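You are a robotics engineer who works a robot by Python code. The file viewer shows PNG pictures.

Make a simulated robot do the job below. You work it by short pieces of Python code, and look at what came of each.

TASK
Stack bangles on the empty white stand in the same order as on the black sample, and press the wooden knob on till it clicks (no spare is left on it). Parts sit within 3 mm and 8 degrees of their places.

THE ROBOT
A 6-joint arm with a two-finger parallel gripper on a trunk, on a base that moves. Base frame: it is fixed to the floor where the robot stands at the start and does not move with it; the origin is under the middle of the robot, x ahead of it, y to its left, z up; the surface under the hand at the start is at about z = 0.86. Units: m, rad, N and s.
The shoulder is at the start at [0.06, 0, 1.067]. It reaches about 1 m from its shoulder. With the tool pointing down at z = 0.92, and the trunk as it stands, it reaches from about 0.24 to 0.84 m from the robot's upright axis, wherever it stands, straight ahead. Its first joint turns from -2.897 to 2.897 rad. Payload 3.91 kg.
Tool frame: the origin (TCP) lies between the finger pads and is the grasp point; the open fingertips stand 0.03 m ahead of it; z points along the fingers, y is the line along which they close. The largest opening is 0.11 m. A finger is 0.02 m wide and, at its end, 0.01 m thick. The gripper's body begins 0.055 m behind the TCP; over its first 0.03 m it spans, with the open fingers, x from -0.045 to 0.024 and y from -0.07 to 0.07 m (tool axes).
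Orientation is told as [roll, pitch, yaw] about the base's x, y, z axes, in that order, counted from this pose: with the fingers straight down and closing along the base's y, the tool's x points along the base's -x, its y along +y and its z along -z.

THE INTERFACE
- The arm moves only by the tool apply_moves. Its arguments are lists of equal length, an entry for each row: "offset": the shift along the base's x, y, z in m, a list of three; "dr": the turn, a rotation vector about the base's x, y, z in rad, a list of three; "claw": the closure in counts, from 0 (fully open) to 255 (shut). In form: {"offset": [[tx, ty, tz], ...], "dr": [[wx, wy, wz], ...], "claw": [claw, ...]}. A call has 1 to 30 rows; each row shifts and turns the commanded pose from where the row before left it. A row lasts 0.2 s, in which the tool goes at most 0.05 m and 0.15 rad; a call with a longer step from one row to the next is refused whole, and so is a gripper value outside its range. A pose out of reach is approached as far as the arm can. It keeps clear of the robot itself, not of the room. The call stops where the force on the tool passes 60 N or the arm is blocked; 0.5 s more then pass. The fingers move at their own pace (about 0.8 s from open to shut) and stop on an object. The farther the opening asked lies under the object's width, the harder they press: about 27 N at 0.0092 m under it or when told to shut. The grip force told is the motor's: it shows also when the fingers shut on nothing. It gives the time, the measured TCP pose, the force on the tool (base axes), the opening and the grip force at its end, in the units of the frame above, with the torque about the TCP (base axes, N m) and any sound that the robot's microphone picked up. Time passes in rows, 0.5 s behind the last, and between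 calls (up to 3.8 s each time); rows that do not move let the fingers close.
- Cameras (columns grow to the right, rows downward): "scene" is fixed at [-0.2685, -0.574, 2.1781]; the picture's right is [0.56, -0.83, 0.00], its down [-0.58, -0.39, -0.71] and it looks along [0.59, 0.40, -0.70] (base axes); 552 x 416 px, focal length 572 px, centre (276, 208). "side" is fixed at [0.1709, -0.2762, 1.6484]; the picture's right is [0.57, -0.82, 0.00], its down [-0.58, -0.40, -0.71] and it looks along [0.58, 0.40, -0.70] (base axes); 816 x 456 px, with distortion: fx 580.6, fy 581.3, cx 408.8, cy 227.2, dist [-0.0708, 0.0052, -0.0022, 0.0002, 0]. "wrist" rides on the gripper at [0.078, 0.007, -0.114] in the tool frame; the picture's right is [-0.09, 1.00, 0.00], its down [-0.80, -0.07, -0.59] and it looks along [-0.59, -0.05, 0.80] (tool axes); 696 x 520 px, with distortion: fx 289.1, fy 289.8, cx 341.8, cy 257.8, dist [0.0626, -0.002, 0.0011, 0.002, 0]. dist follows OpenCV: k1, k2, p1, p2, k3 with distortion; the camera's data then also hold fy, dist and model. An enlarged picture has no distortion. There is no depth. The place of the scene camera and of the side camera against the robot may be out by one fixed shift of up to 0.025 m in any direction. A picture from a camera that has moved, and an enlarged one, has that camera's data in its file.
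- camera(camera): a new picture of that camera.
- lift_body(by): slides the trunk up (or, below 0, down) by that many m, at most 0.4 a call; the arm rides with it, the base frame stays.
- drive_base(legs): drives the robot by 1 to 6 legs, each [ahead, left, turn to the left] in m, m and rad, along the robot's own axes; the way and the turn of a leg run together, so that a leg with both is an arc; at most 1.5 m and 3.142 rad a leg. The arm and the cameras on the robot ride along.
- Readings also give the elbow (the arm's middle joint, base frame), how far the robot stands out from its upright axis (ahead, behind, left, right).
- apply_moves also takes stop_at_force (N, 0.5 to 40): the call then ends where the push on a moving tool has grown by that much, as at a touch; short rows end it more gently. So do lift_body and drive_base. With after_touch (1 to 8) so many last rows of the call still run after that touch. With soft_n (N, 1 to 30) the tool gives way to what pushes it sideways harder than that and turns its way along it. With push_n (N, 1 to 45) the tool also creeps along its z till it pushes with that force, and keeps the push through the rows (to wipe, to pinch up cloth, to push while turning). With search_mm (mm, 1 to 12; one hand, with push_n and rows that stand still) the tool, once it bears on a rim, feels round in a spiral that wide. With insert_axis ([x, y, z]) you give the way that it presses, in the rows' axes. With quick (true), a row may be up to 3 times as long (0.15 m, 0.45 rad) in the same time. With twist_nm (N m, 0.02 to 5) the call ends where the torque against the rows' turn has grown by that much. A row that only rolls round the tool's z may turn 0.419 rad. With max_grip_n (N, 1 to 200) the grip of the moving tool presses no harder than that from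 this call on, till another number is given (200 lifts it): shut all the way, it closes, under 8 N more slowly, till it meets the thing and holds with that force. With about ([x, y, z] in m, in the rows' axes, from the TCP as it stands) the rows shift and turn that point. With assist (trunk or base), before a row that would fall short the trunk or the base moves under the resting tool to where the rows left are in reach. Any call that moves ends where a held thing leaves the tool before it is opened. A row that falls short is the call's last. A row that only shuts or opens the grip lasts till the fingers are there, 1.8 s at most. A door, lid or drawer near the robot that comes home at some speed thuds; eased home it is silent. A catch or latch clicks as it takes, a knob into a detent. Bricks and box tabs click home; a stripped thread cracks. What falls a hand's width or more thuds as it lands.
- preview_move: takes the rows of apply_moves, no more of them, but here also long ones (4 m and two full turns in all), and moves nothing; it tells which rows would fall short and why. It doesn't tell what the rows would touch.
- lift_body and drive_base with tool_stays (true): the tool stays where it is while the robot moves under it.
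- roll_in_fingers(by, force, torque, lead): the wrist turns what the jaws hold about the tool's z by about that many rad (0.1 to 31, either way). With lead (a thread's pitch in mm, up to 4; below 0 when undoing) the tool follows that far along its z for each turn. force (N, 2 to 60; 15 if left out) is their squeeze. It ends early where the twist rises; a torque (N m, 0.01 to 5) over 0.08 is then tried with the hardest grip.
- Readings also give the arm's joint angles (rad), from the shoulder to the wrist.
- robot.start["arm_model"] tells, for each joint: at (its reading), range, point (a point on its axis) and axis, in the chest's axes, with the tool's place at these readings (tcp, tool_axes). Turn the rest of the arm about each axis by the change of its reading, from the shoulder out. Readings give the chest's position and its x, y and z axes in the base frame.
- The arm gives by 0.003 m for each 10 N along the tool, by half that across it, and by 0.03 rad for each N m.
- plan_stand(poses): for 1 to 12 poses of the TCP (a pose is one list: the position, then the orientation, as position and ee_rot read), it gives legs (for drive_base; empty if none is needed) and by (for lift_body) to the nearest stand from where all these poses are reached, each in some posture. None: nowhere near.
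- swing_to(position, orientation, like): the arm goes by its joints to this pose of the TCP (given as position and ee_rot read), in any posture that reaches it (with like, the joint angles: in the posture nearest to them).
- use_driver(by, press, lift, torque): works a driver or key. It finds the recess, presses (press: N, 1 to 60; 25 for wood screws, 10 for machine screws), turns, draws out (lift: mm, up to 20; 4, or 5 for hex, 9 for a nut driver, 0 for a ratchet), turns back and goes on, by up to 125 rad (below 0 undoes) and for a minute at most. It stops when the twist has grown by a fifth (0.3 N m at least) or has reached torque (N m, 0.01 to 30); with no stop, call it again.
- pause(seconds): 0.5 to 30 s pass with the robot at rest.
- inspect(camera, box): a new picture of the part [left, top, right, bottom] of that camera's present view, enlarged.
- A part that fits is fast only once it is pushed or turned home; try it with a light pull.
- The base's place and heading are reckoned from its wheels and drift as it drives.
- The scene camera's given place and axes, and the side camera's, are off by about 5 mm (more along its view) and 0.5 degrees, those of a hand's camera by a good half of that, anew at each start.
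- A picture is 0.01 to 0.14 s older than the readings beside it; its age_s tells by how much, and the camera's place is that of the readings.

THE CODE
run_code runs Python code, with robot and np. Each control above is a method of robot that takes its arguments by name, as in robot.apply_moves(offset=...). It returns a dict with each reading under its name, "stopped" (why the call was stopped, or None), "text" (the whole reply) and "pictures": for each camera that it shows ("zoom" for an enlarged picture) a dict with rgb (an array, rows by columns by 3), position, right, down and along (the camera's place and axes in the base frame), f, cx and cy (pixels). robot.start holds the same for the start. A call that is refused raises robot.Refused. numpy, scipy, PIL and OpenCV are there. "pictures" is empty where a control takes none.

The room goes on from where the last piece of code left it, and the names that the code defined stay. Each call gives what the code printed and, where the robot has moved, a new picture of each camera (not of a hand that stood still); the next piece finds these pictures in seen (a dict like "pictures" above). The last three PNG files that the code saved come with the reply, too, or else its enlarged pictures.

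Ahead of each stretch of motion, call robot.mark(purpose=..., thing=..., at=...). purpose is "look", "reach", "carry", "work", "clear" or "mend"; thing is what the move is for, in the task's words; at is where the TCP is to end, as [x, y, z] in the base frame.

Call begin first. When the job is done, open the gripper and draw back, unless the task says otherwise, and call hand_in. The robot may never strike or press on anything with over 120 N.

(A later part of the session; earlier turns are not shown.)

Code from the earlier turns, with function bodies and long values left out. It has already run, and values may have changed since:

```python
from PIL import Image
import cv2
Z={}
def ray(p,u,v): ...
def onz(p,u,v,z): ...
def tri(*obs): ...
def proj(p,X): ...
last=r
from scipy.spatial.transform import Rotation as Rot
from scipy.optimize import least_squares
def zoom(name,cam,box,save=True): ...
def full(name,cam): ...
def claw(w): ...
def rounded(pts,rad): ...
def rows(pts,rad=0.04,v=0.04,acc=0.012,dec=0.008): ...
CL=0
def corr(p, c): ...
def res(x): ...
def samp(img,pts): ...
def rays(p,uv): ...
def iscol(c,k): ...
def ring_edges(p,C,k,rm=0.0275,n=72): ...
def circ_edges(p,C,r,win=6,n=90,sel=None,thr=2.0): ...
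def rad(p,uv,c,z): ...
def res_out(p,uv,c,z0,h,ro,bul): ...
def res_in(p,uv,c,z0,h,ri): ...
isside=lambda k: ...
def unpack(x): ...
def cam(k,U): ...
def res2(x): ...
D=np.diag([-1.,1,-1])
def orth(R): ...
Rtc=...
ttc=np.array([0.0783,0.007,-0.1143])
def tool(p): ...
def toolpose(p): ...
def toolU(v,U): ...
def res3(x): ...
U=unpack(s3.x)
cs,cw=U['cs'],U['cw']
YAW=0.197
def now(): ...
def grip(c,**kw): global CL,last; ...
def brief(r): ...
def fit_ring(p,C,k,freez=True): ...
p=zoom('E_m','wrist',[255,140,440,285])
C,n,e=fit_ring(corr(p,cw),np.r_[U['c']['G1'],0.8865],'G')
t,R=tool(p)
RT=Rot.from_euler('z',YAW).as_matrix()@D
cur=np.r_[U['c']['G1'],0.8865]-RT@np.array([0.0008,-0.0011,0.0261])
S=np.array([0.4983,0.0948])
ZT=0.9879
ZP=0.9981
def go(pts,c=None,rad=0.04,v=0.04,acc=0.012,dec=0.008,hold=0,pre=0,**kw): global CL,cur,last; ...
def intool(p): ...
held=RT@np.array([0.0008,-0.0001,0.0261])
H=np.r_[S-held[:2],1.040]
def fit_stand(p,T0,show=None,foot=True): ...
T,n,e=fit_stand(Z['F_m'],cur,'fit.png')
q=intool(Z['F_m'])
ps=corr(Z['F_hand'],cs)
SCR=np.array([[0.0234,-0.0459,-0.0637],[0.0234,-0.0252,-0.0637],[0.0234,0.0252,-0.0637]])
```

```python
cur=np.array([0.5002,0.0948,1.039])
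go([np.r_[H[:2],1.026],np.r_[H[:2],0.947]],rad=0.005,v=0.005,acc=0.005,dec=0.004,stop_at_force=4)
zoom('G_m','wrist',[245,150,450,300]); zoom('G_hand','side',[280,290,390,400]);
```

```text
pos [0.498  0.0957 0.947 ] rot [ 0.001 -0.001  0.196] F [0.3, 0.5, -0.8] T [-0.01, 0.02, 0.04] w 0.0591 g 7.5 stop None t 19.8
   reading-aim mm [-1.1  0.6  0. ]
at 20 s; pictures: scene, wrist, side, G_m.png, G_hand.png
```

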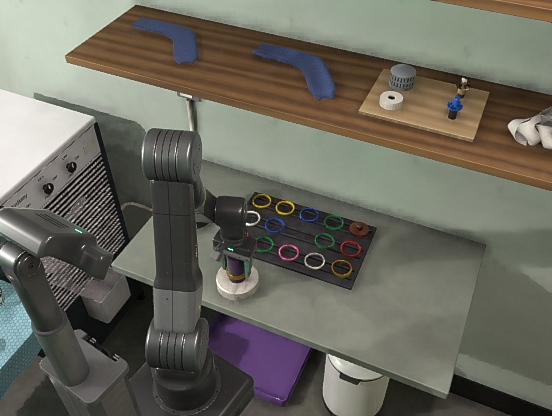

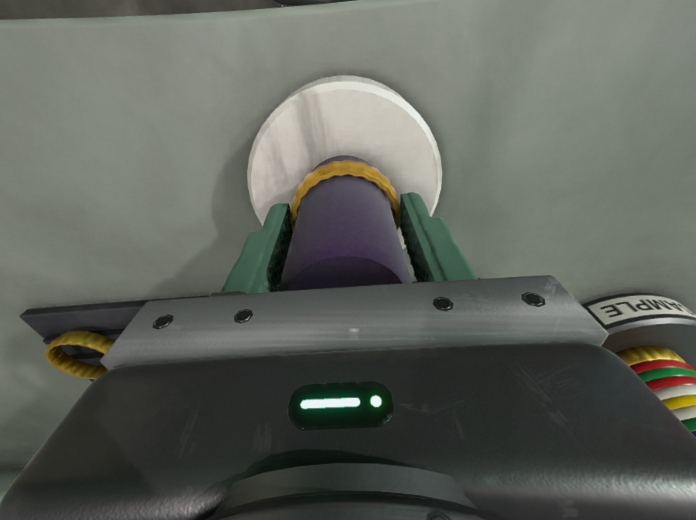

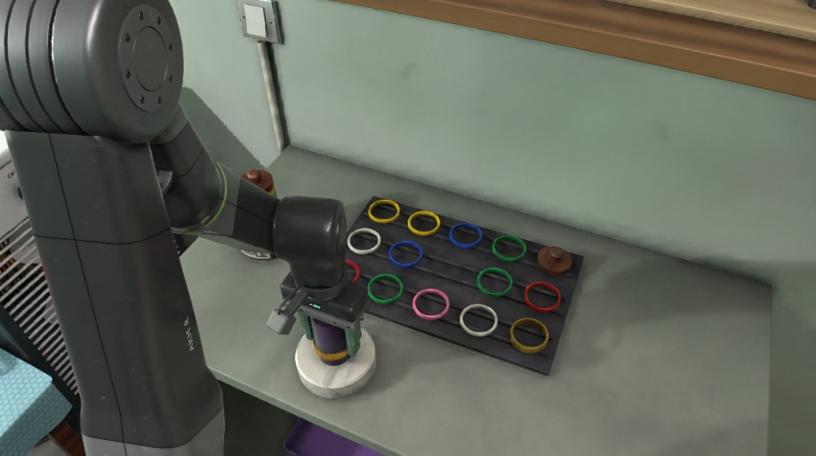

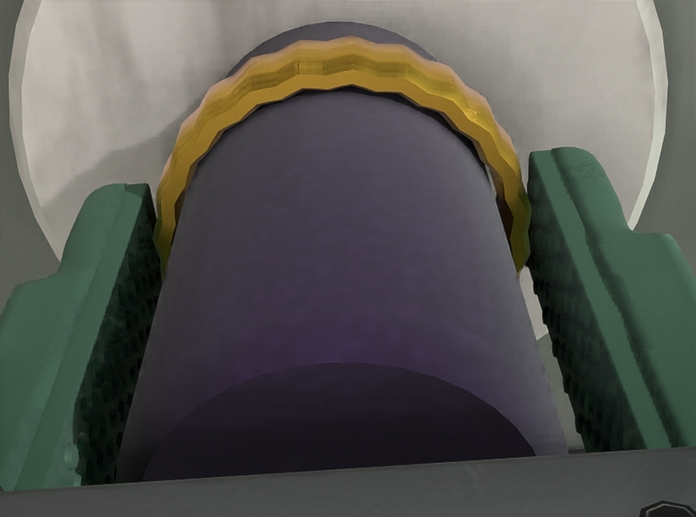

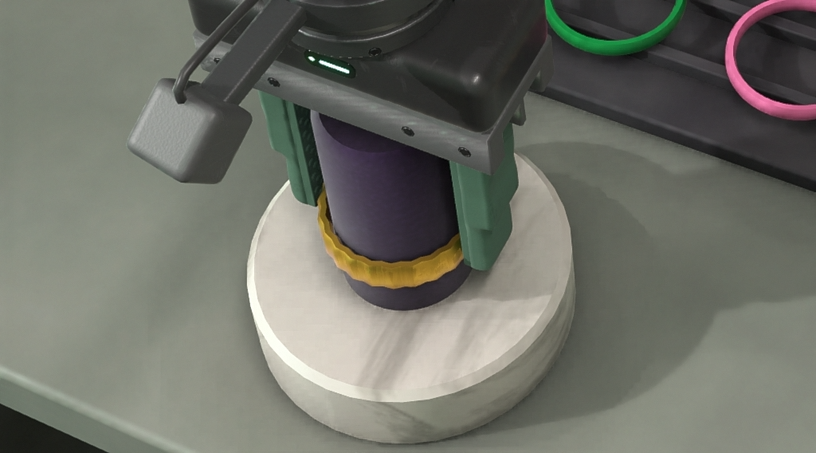

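```python
OPEN=claw(0.0725); FW=np.array([np.cos(YAW),np.sin(YAW),0]); UP=np.array([0,0,1.])
def release_and_reach(prev,n,label,z=0.9095):
    global cur,Tn
    Tn=np.r_[U['c'][n],z]
    a=cur+UP*0.022; b=a+FW*0.075; b[2]=max(0.965,a[2]-0.005)
    robot.mark(purpose='clear',thing=prev,at=cur.tolist())
    grip(OPEN)
    assert last['gripper_width']>0.069
    robot.mark(purpose='reach',thing=label,at=Tn.tolist())
    go([a,b,Tn+UP*0.052,Tn],rad=[0.015,0.03,0.025],dec=0.005)
    return look_pick(n)
def look_pick(n):
    global cur
    p=zoom('pick','wrist',[235,140,460,295]); zc=0.8865 if n[0]=='G' else 0.8836
    C0=np.r_[U['c'][n],zc]; C,k,e=fit_ring(intool(p),C0-cur,n[0])
    print('ring in tool mm',(RT.T@C*1000).round(1),k,round(e,2),'tcp-aim',((C0-C-cur)*1000).round(1))
    if k>40: cur=C0-C
    return C
C=release_and_reach('first gold bangle','r1','first red bangle')
zoom('stand','side',[285,295,390,400]);
```

```text
pos [0.4977 0.0956 0.9466] rot [ 0.001 -0.001  0.196] F [-0.5, 0.2, -0.6] T [0.04, -0.04, -0.03] w 0.0723 g 0.0 stop None t 20.6
  > mean force: [0.1, -0.36, -0.08]
pos [0.631  0.1914 0.9104] rot [0.001 0.001 0.196] F [0.2, -0.8, 1.1] T [0.04, -0.02, 0.01] w 0.0723 g 0.1 stop None t 23.4
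   reading-aim mm [0.8 1.  0.9]
ring in tool mm [-0.2 -0.1 27.9] 118 0.1 tcp-aim [-0.2  0.   2. ]
at 23 s; pictures: scene, wrist, side, pick.png, stand.png
```

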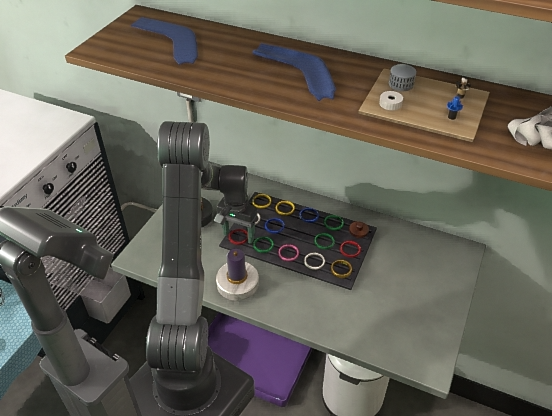

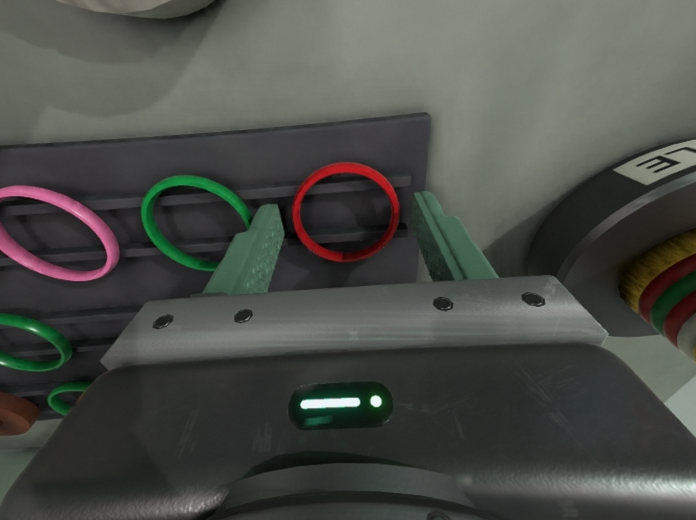

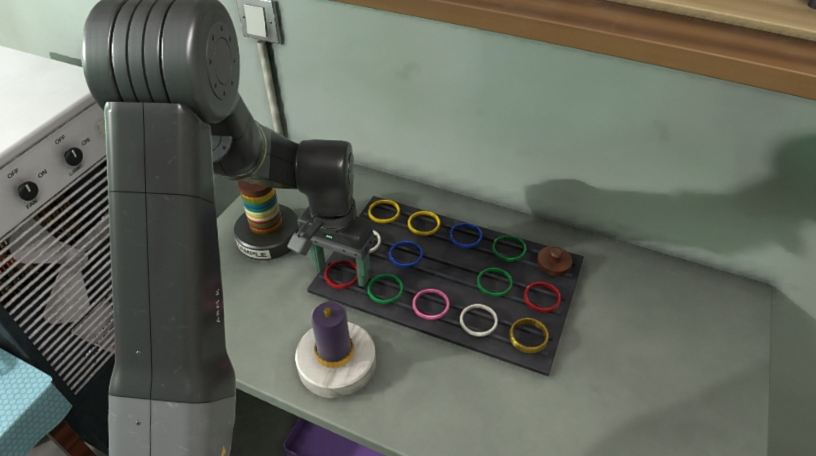

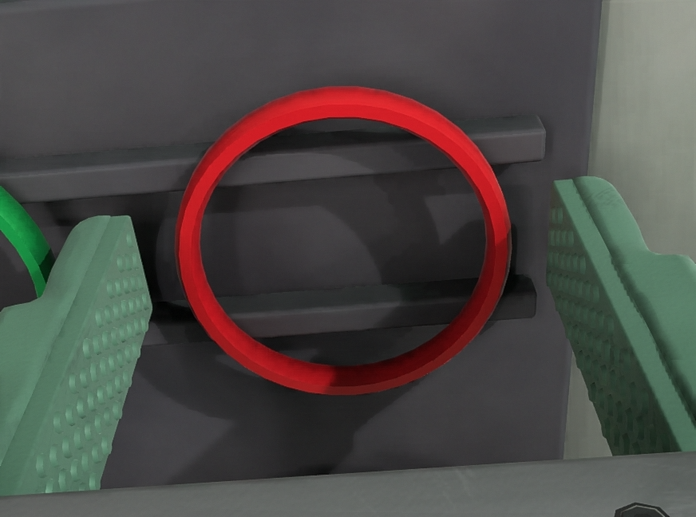

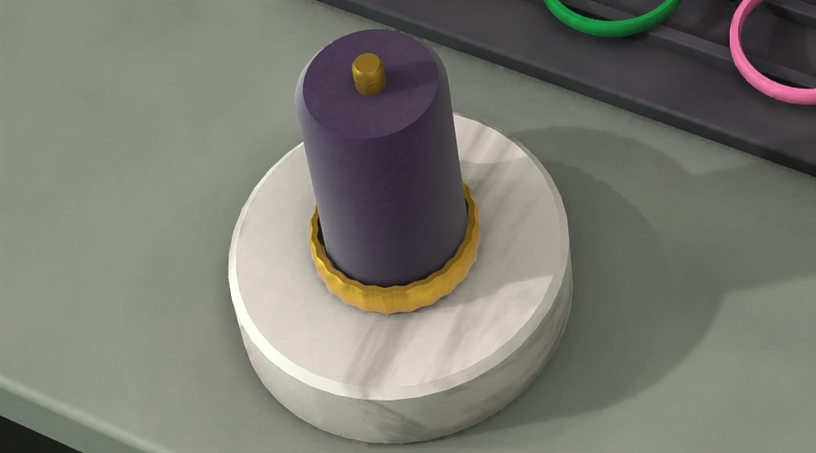

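```python
def close_on(n,C):
    global last,CL,cur,held
    d=C-RT@np.array([0,0,0.026]); CL=255
    if np.abs(d).max()>0.0015:
        last=robot.apply_moves(offset=[d.tolist(),[0,0,0]],dr=[[0,0,0]]*2,claw=[OPEN,255],max_grip_n=9); cur=cur+d; C=C-d; brief(last)
    else: grip(255,max_grip_n=9)
    assert 0.055<last['gripper_width']<0.062 and last['finger_force']>4
    p=zoom('held','wrist',[235,140,460,295],False); held,k,e=fit_ring(intool(p),C,n[0])
    print('held in tool mm',(RT.T@held*1000).round(1),k,round(e,2))
def carry(label,zend,foot=False):
    global cur,H
    H=np.r_[S-held[:2],1.038]
    robot.mark(purpose='carry',thing=label,at=[H[0],H[1],zend])
    d=cur[:2]-H[:2]; L=np.linalg.norm(d); d/=L
    go([cur+UP*0.06,np.r_[H[:2]+d*0.09,1.05],H+UP*0.012,H],rad=[0.045,0.05,0.012],dec=0.006)
    assert last['stopped'] is None and last['gripper_width']>0.055
    p=zoom('over','wrist',[255,120,440,285]); zoom('over_s','side',[275,260,385,350])
    T,k,e=fit_stand(p,cur,foot=foot); print('over stand: tcp-aim mm',((T-cur)*1000).round(1),k,e)
    return T
close_on('r1',C)
T=carry('first red bangle',0.946)
```

```text
pos [0.6308 0.1908 0.9081] rot [ 0.    -0.001  0.196] F [0.0, 0.6, 0.5] T [-0.01, 0.03, 0.03] w 0.0589 g 7.6 stop None t 25.0
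held in tool mm [ 0.9  0.  25.7] 101 0.11
pos [0.501  0.0949 1.035 ] rot [ 0.001 -0.001  0.196] F [-0.3, -0.2, -0.6] T [0.01, 0.03, 0.01] w 0.0589 g 7.7 stop None t 27.6
   reading-aim mm [ 1.8 -0.  -3. ]
over stand: tcp-aim mm [ 0.2  0.2 -1.8] [84, 37] 0.11
at 28 s; pictures: scene, wrist, side, over.png, over_s.png
```

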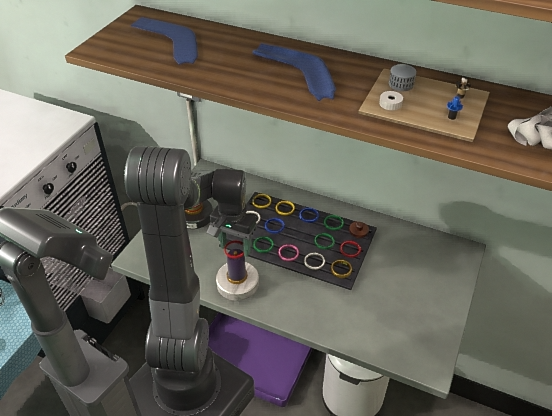

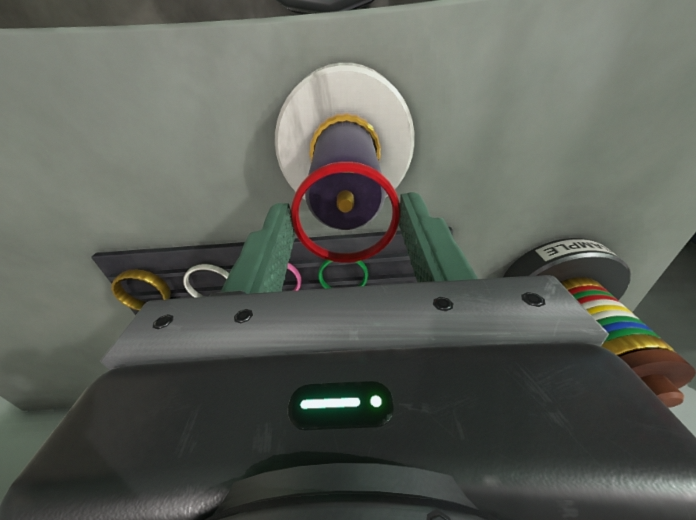

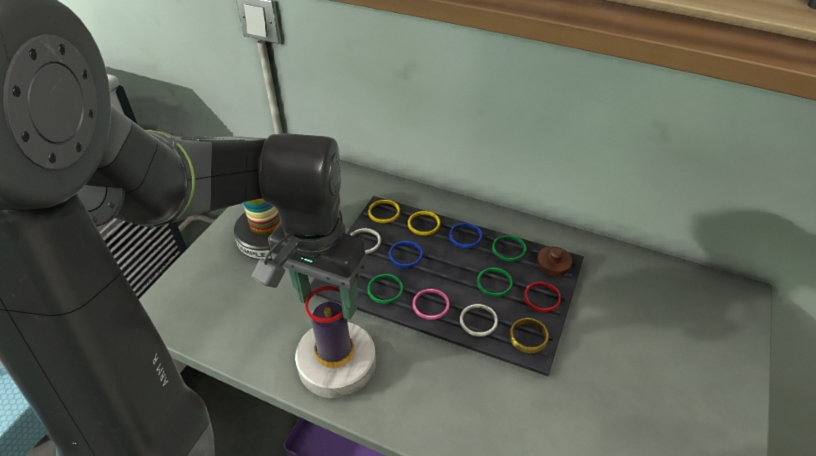

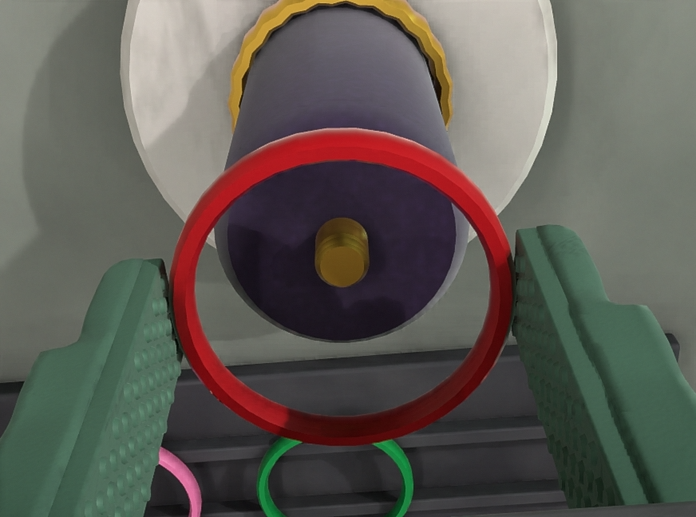

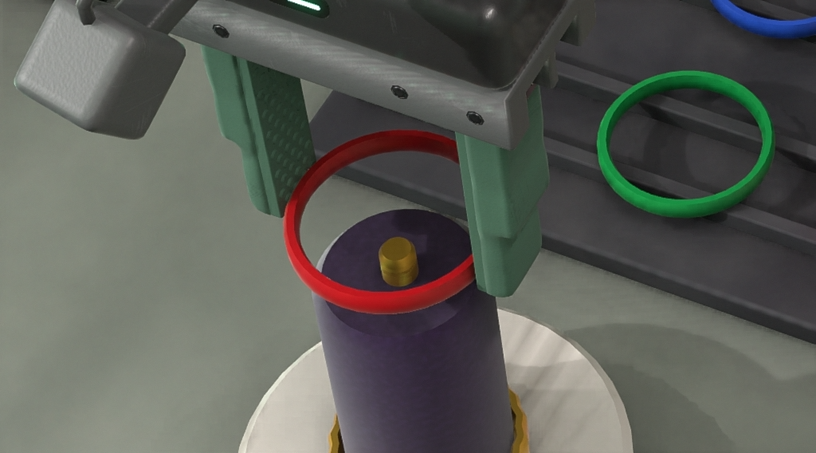

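```python
def lower(T,zend):
    global cur
    assert np.abs(T-cur).max()<0.004
    cur=T.copy(); k=(1.026-zend)/0.08
    go([np.r_[H[:2],1.026],np.r_[H[:2]+np.array([0.0006,-0.0002])*k,zend]],rad=0.004,v=0.005,acc=0.005,dec=0.004,stop_at_force=4)
    assert last['stopped'] is None
    zoom('down','wrist',[245,130,450,280])
lower(T,0.9455)
C=release_and_reach('first red bangle','g1','first green bangle',z=0.908)
zoom('stand','side',[285,295,390,400]);
```

```text
pos [0.4983 0.0955 0.9443] rot [ 0.    -0.001  0.196] F [0.1, 0.3, -0.4] T [0.04, -0.01, -0.01] w 0.0589 g 7.4 stop None t 31.9
   reading-aim mm [-1.5  0.8 -1.2]
pos [0.4972 0.094  0.9452] rot [0.    0.001 0.196] F [-1.2, -0.4, 0.1] T [0.02, 0.0, 0.02] w 0.0719 g 0.0 stop None t 32.7
  > mean force: [-0.25, -0.01, -0.09]
pos [0.6448 0.1124 0.9072] rot [0.    0.001 0.196] F [0.4, -0.5, -0.1] T [0.02, -0.03, 0.01] w 0.0719 g 0.1 stop None t 35.3
   reading-aim mm [-1.4  1.9 -0.8]
ring in tool mm [-1.1 -0.8 25.1] 118 0.08 tcp-aim [-1.2  0.6  0.7]
at 35 s; pictures: scene, wrist, side, down.png, pick.png, stand.png
```

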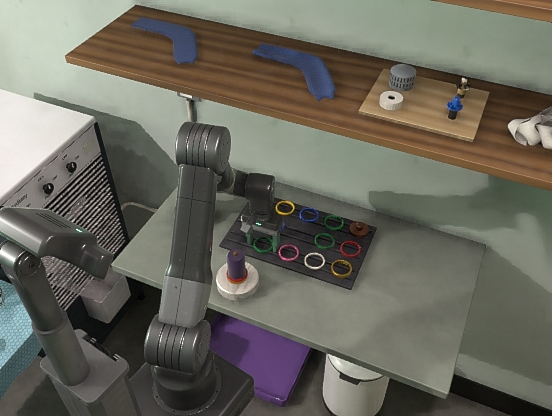

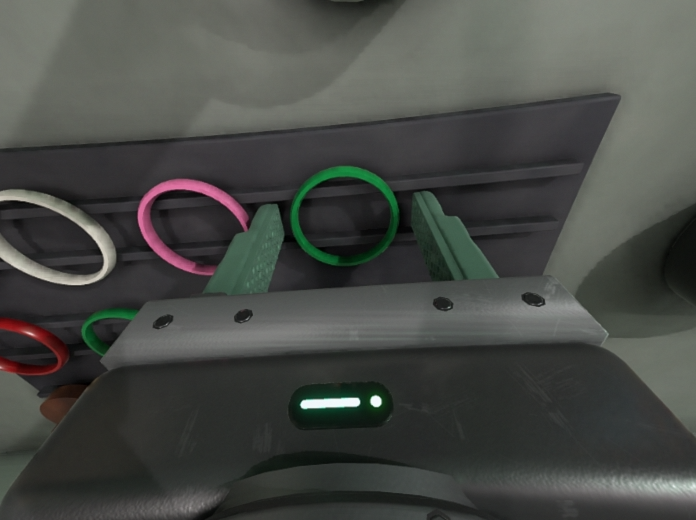

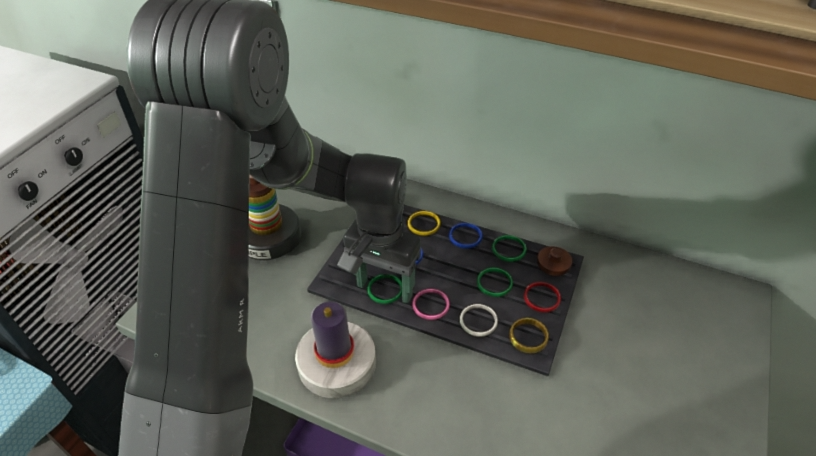

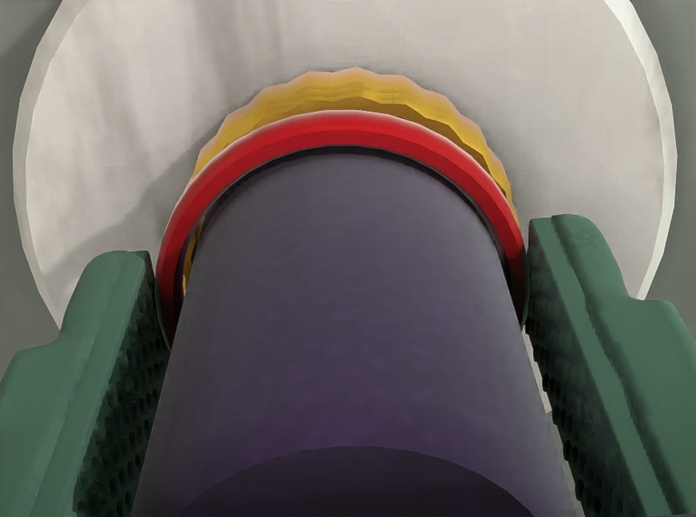

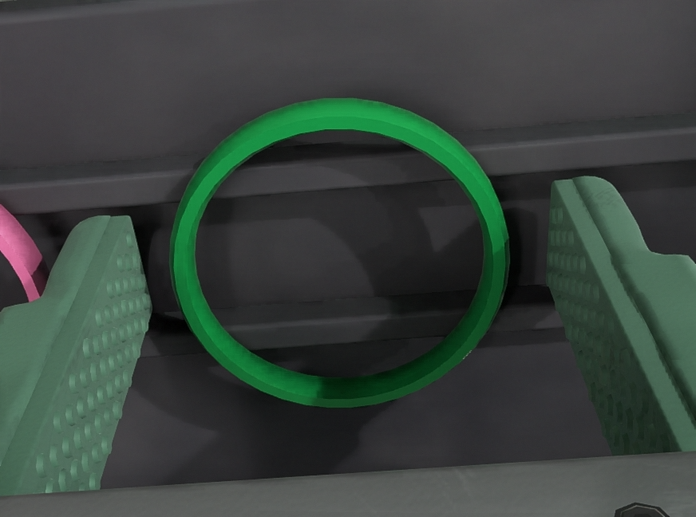

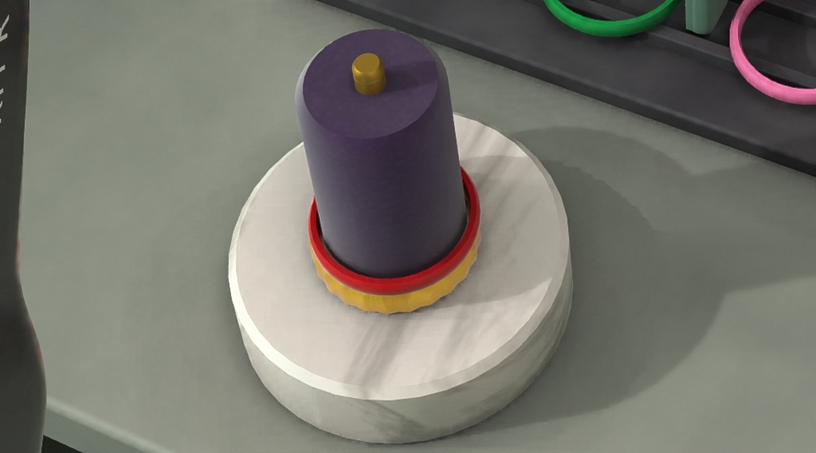

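```python
top=0.9165
close_on('g1',C)
T=carry('first green bangle',top+0.0325)
```

```text
pos [0.6449 0.1121 0.9075] rot [0.002 0.001 0.19 ] F [0.2, -0.7, 0.0] T [0.0, 0.03, 0.02] w 0.059 g 8.0 stop None t 36.9
  > mean force: [0.04, 0.12, 0.19]
held in tool mm [-1.  -0.  25.2] 112 0.07
pos [0.4959 0.0932 1.0363] rot [0.002 0.001 0.19 ] F [0.2, -0.9, -0.3] T [-0.02, 0.0, 0.02] w 0.059 g 7.9 stop None t 39.4
   reading-aim mm [-1.4 -1.4 -1.7]
over stand: tcp-aim mm [ 3.  -0.9 -6. ] [71, 38] 0.15
at 39 s; pictures: scene, wrist, side, over.png, over_s.png
```

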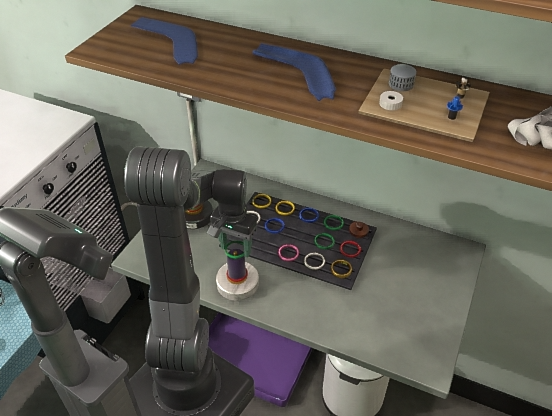

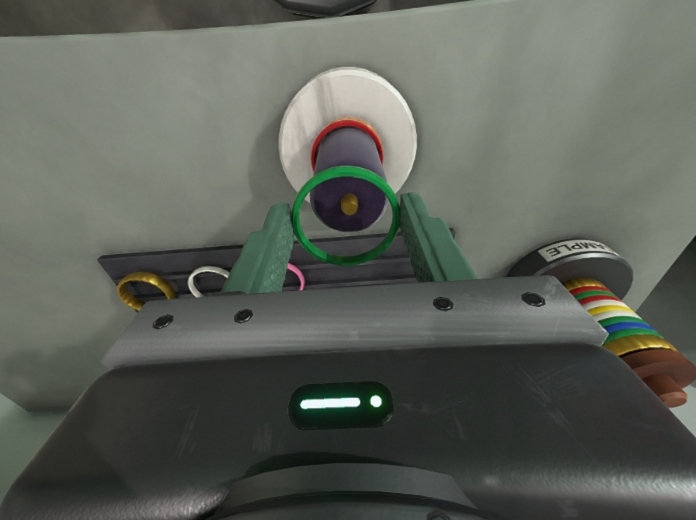

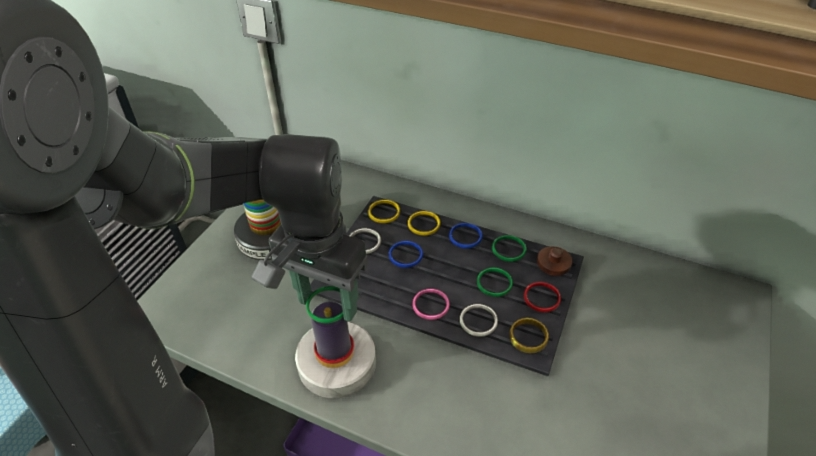

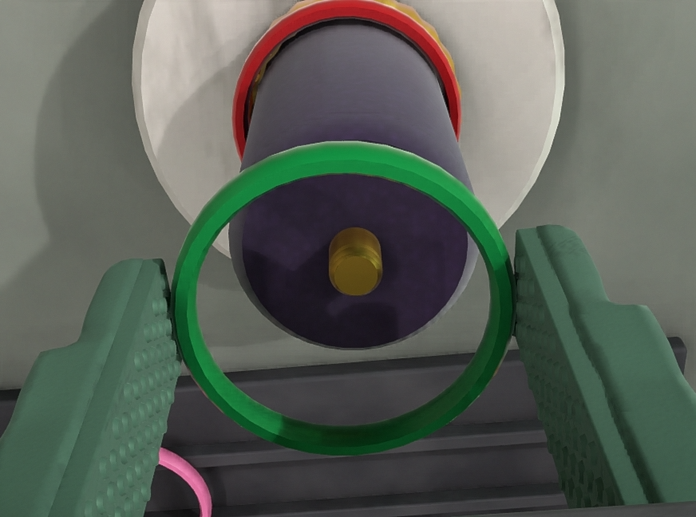

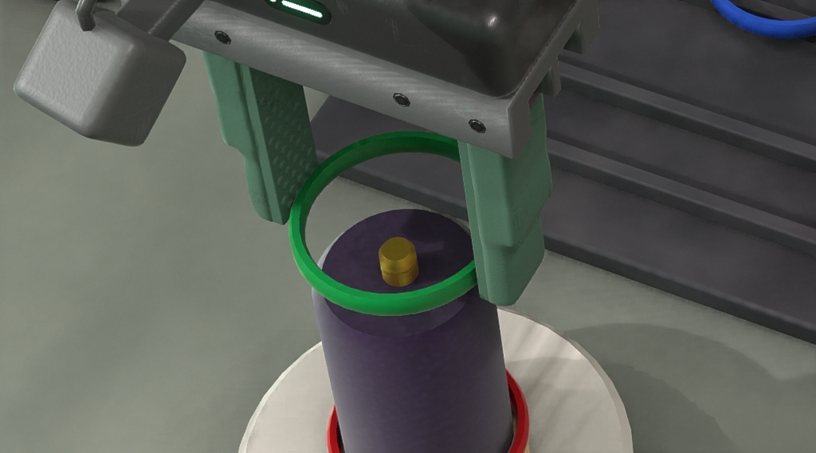

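```python
from scipy import ndimage as ndi
def peg_px(p,T):
    q=intool(p); uv=proj(q,np.r_[S,0.993]-T)[0]; c=p['rgb'].astype(float)
    m=(c[...,0]>c[...,2]+12)&(c[...,1]>c[...,2]+4); yy,xx=np.mgrid[:m.shape[0],:m.shape[1]]
    m&=np.hypot(xx-uv[0],yy-uv[1])<62; m=ndi.binary_fill_holes(ndi.binary_opening(m,iterations=2)); l,n=ndi.label(m)
    k=1+np.argmax(ndi.sum(m,l,range(1,n+1))); y,x=ndi.center_of_mass(l==k); return np.array([x+.5,y+.5]),int((l==k).sum())
def screws_px(p):
    out=[]; g=cv2.cvtColor(p['rgb'],cv2.COLOR_RGB2GRAY); g0=cv2.cvtColor(Z['F_hand']['rgb'],cv2.COLOR_RGB2GRAY)
    for u,v in [(475,109),(400,83)]:
        m=cv2.matchTemplate(g[v-50:v+51,u-45:u+46],g0[v-14:v+15,u-14:u+15],cv2.TM_CCOEFF_NORMED); j,i=np.unravel_index(m.argmax(),m.shape)
        sub=lambda a,b,c:0.5*(a-c)/(a-2*b+c)
        out.append([u+.5+i-31+sub(*m[j,i-1:i+2]),v+.5+j-36+sub(*m[j-1:j+2,i])])
    return np.array(out)
TF=np.array([0.5002,0.0948,1.0389])
pegb=peg_px(Z['F_m'],TF)[0]-proj(intool(Z['F_m']),np.r_[S,0.993]-TF)[0]; scrb=screws_px(Z['F_hand'])-proj(corr(Z['F_hand'],cs),TF+SCR[:2]@RT.T)
print(pegb,scrb)
def locate():
    p,ps=Z['over'],Z['over_s']; q=intool(p); qs=corr(ps,cs); rd=np.array(last['position'])
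    a,n=peg_px(p,rd); b=screws_px(ps)
    f=lambda T:np.r_[(proj(q,np.r_[S,0.993]-T)[0]+pegb-a)/0.8,((proj(qs,T+SCR[:2]@RT.T)+scrb-b)/0.9).ravel(),(T-rd)/0.0012]
    s=least_squares(f,rd,x_scale=0.001); T2,k,e=fit_stand(p,s.x,foot=False)
    print('over stand: tcp-aim mm',((s.x-cur)*1000).round(1),'res',s.fun.round(1),'peg px',n,'rim fit',((T2-cur)*1000).round(1)); return s.x
T=locate()
def carry(label,zend):
    global cur,H
    H=np.r_[S-held[:2],1.039]
    robot.mark(purpose='carry',thing=label,at=[H[0],H[1],zend])
    d=cur[:2]-H[:2]; L=np.linalg.norm(d); d/=L
    go([cur+UP*0.06,np.r_[H[:2]+d*0.09,1.05],H+UP*0.011,H],rad=[0.045,0.05,0.011],dec=0.006)
    assert last['stopped'] is None and last['gripper_width']>0.055
    zoom('over','wrist',[255,120,440,285]); zoom('over_s','side',[275,260,385,350])
    return locate()
```

```text
[ 1.3452 -2.0181] [[ 0.0405 -0.8765]
 [ 1.2061 -0.9206]]
over stand: tcp-aim mm [ 0.3 -2.1 -1. ] res [-0.2  0.6  0.3 -0.5  0.1  0.   1.5 -0.6  0.6] peg px 3128 rim fit [-0.1 -2.4 -0.7]
at 39 s; pictures: none, as the robot has not moved
```

```python
lower(T,top+0.0325); top+=0.007
C=release_and_reach('first green bangle','r2','second red bangle',z=0.9085)
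zoom('stand','side',[285,295,390,400]);
```

```text
pos [0.4962 0.0953 0.9496] rot [0.002 0.001 0.19 ] F [-1.9, -0.6, -1.2] T [0.02, 0.06, -0.03] w 0.059 g 7.9 stop None t 43.5
   reading-aim mm [-1.7  0.9  0.6]
pos [0.4966 0.0957 0.9491] rot [0.002 0.003 0.19 ] F [-0.7, -0.7, -1.3] T [0.0, -0.01, 0.0] w 0.0721 g 0.0 stop None t 44.2
  > mean force: [-0.64, -0.32, 0.26]
pos [ 0.7774 -0.1132  0.9076] rot [0.002 0.003 0.19 ] F [0.8, 0.1, 0.1] T [0.01, 0.0, 0.01] w 0.0721 g 0.0 stop None t 48.0
   reading-aim mm [ 0.5 -0.5 -0.9]
ring in tool mm [-1.2 -2.1 26.4] 113 0.1 tcp-aim [-1.6  1.8  1.5]
at 48 s; pictures: scene, wrist, side, down.png, pick.png, stand.png
```

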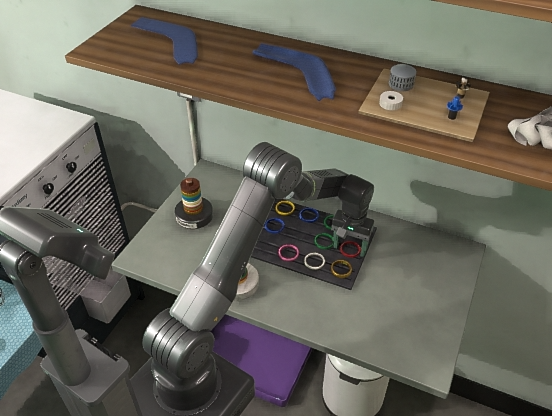

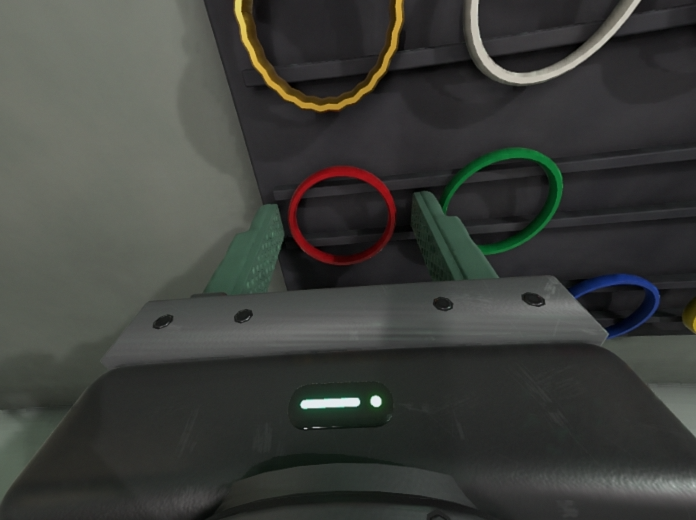

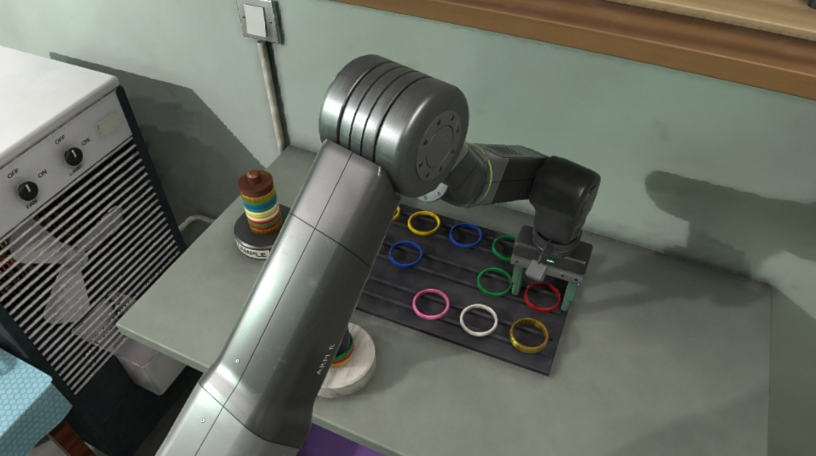

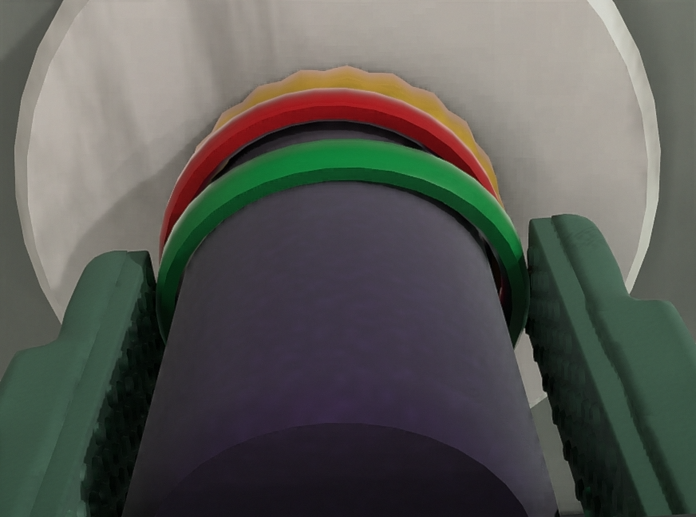

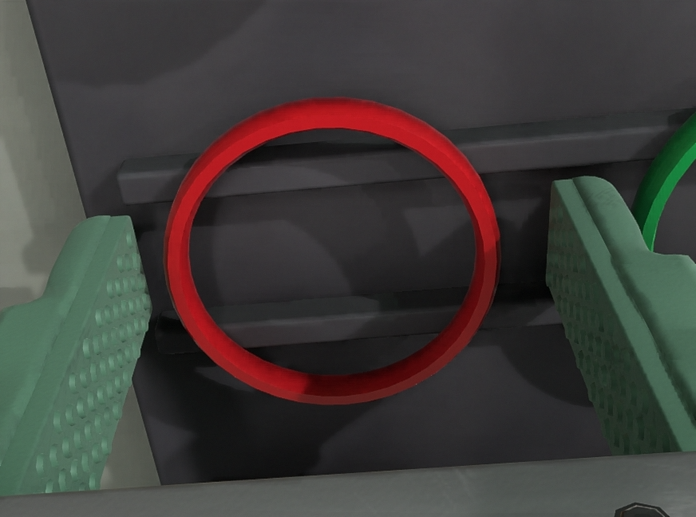

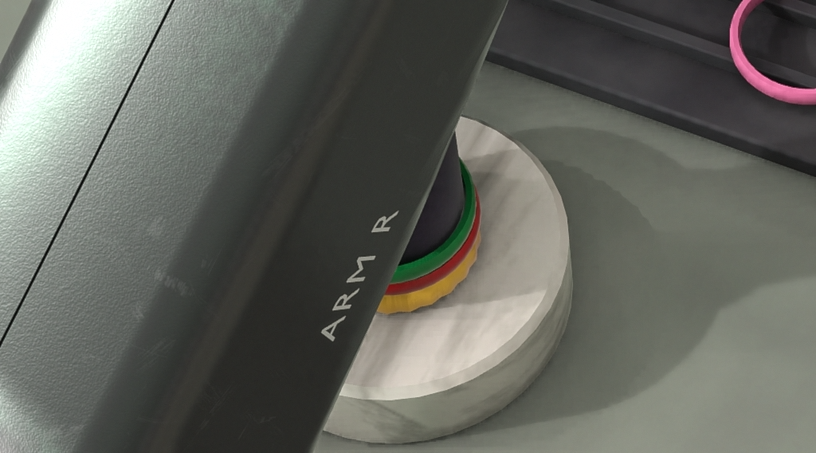

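```python
def go(pts,c=None,rad=0.04,v=0.04,acc=0.012,dec=0.008,hold=0,pre=0,level=False,**kw):
    global last,CL,cur
    Q,u=rows([cur]+list(pts),rad,v,acc,dec)
    rv=(Rot.from_euler('xyz',[0,0,YAW])*Rot.from_euler('xyz',last['ee_rot']).inv()).as_rotvec()
    rv=np.where(np.abs(rv)>0.0018,rv,0) if level else np.zeros(3)
    off=np.r_[np.zeros((pre,3)),np.diff(Q,axis=0),np.zeros((hold,3))]; dr=np.r_[np.zeros((pre,3)),np.outer(np.diff(u),rv),np.zeros((hold,3))]
    if c is not None: CL=c
    last=robot.apply_moves(offset=off.tolist(),dr=dr.tolist(),claw=[CL]*len(off),**kw)
    cur=np.array(pts[-1],float) if not last['stopped'] else np.array(last['position'])
    brief(last); print('   reading-aim mm',((np.array(last['position'])-cur)*1000).round(1)); return last
def close_on(n,C):
    global last,CL,cur,held
    d=C-RT@np.array([0,0,0.025]); CL=255
    if (np.abs(RT.T@d)>[0.0028,0.003,0.0022]).any():
        last=robot.apply_moves(offset=[d.tolist(),[0,0,0]],dr=[[0,0,0]]*2,claw=[OPEN,255],max_grip_n=9); cur=cur+d; C=C-d; brief(last)
    else: grip(255,max_grip_n=9)
    assert 0.055<last['gripper_width']<0.062 and last['finger_force']>4
    p=zoom('held','wrist',[235,140,460,295],False); held,k,e=fit_ring(intool(p),C,n[0])
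    print('held in tool mm',(RT.T@held*1000).round(1),k,round(e,2))
def carry(label,zend):
    global cur,H
    H=np.r_[S-held[:2],1.039]
    robot.mark(purpose='carry',thing=label,at=[H[0],H[1],zend])
    d=cur[:2]-H[:2]; L=np.linalg.norm(d); d/=L
    go([cur+UP*0.06,np.r_[H[:2]+d*0.09,1.05],H+UP*0.011,H],rad=[0.045,0.05,0.011],dec=0.006,level=True)
    assert last['stopped'] is None and last['gripper_width']>0.055
    zoom('over','wrist',[255,120,440,285]); zoom('over_s','side',[275,260,385,350])
    return locate()
def lower(T,zend):
    global cur
    assert np.abs(T-cur).max()<0.005
    cur=T.copy(); k=(1.027-zend)/0.08
    go([np.r_[H[:2],1.027],np.r_[H[:2]+np.array([0,-0.0004])*k,zend]],rad=0.004,v=0.005,acc=0.005,dec=0.004,stop_at_force=4)
    assert last['stopped'] is None
    zoom('down','wrist',[245,130,450,280])
close_on('r2',C)
T=carry('second red bangle',top+0.0325)
```

```text
pos [ 0.7771 -0.1129  0.9078] rot [0.007 0.001 0.189] F [-0.5, -0.5, -0.2] T [0.02, 0.01, -0.01] w 0.0589 g 7.8 stop None t 49.7
  > mean force: [0.06, 0.12, -0.05]
held in tool mm [-1.8  0.  26.7] 96 0.11
pos [0.4982 0.096  1.0375] rot [-0.007 -0.003  0.203] F [0.3, -0.1, 0.2] T [-0.03, 0.03, 0.02] w 0.0589 g 7.7 stop None t 53.2
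   reading-aim mm [ 1.7  1.6 -1.5]
over stand: tcp-aim mm [ 1.1  0.5 -0.8] res [-0.4  0.1  0.2  0.5  0.2 -0.5 -0.5 -0.9  0.6] peg px 3113 rim fit [0.2 0.  0.2]
at 53 s; pictures: scene, wrist, side, over.png, over_s.png
```

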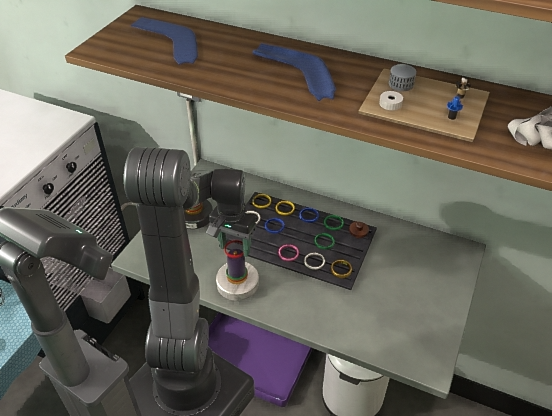

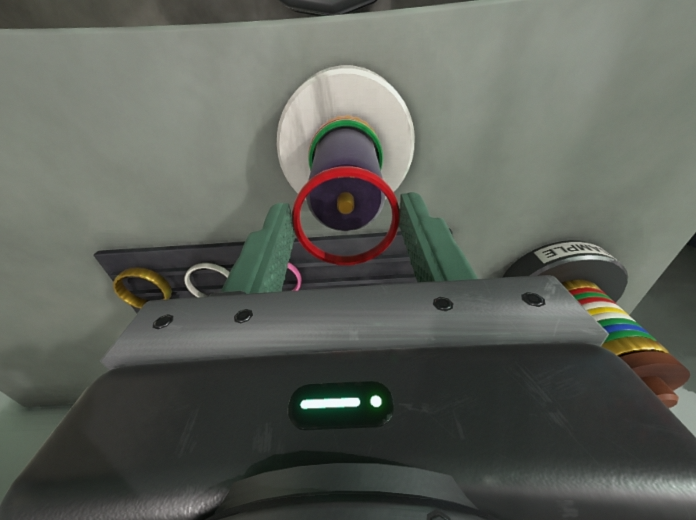

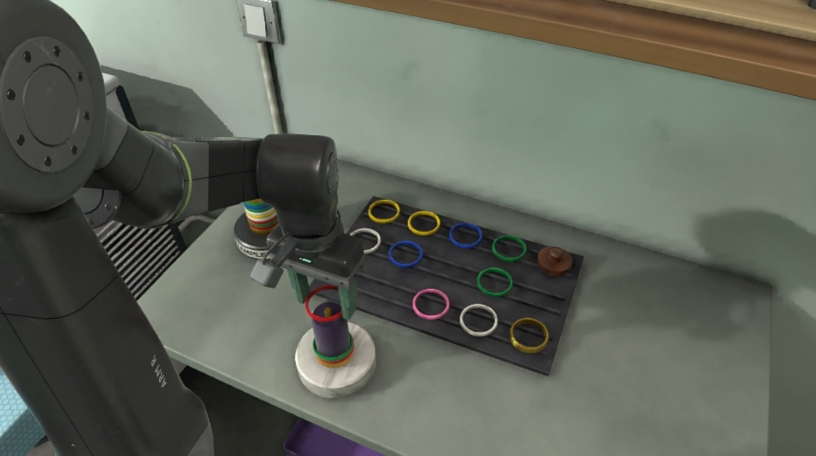

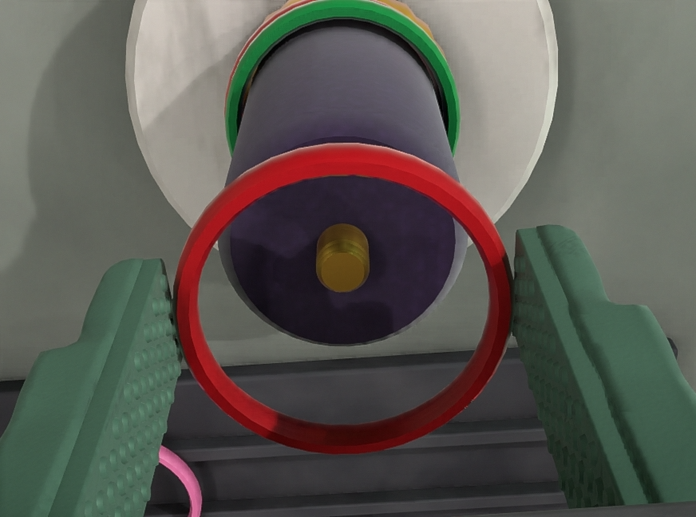

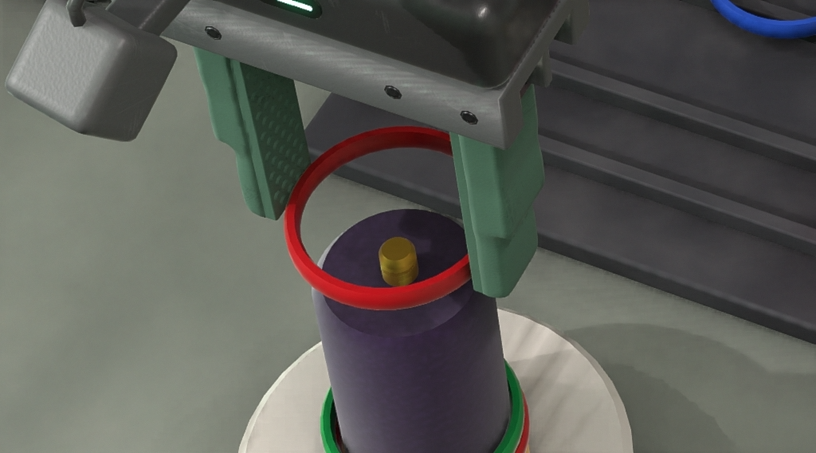

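```python
PEND=np.zeros(3)
def go(pts,c=None,rad=0.04,v=0.04,acc=0.012,dec=0.008,hold=0,pre=0,level=False,**kw):
    global last,CL,cur,PEND
    Q,u=rows([cur]+list(pts),rad,v,acc,dec)
    off=np.r_[np.zeros((pre,3)),np.diff(Q,axis=0),np.zeros((hold,3))]; dr=np.r_[np.zeros((pre,3)),np.outer(np.diff(u),PEND),np.zeros((hold,3))]; PEND=np.zeros(3)
    if c is not None: CL=c
    last=robot.apply_moves(offset=off.tolist(),dr=dr.tolist(),claw=[CL]*len(off),**kw)
    cur=np.array(pts[-1],float) if not last['stopped'] else np.array(last['position'])
    brief(last); print('   reading-aim mm',((np.array(last['position'])-cur)*1000).round(1)); return last
lower(cur+np.array([0.0007,0.0003,-0.0003]),top+0.0325); top+=0.007
PEND=np.array([0.0065,0.001,-0.007])
C=release_and_reach('second red bangle','w2','first white bangle',z=0.9085)
zoom('stand','side',[285,295,390,400]);
```

```text
pos [0.4966 0.0935 0.9952] rot [-0.005 -0.003  0.203] F [0.2, 0.4, -0.4] T [0.0, 0.02, -0.03] w 0.0589 g 7.6 stop stopped in row 11: the force on the tool changed by as much as was asked; the commanded pose now lies on the row's line, as far along as the tool got t 55.9
  > stopped in row 11: the force on the tool changed by as much as was asked; the commanded pose now lies on the row's line, as far along as the tool got
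   reading-aim mm [0. 0. 0.]
Traceback (most recent call last):
  File "code31", line 11, in <module>
    lower(cur+np.array([0.0007,0.0003,-0.0003]),top+0.0325); top+=0.007
    ~~~~~^^^^^^^^^^^^^^^^^^^^^^^^^^^^^^^^^^^^^^^^^^^^^^^^^^
  File "code30", line 35, in lower
    assert last['stopped'] is None
           ^^^^^^^^^^^^^^^^^^^^^^^
AssertionError
at 56 s; pictures: scene, wrist, side
```

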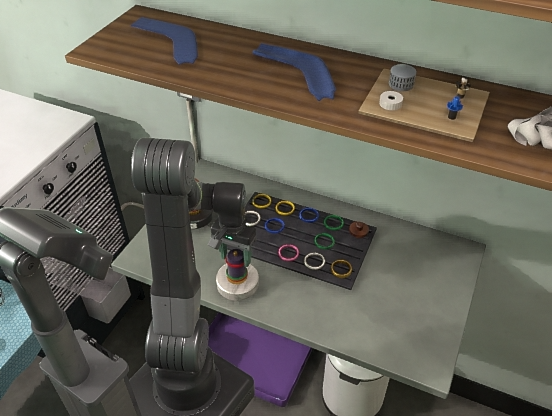

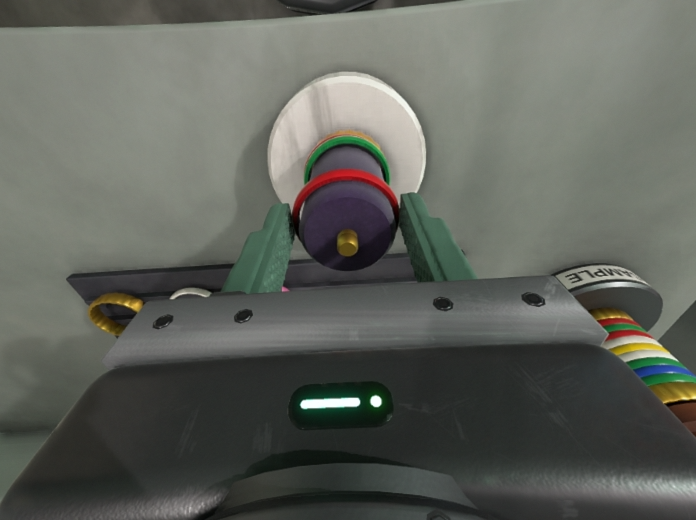

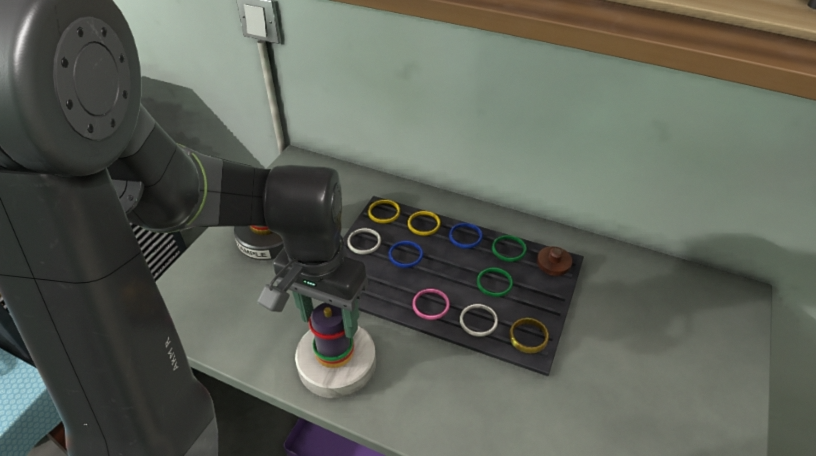

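```python
p=zoom('st','wrist',[255,120,440,285]); zoom('st_s','side',[280,280,390,390])
q=intool(p); a,n=peg_px(p,cur); print(a,n,(onz(q,*(a-pegb),0.993-cur[2])[:2]-held[:2])*1000, H)
```

```text
[349.1684 383.4718] 4921 [-1.2421  0.2168] [0.4965 0.0944 1.039 ]
at 56 s; pictures: st.png, st_s.png
```

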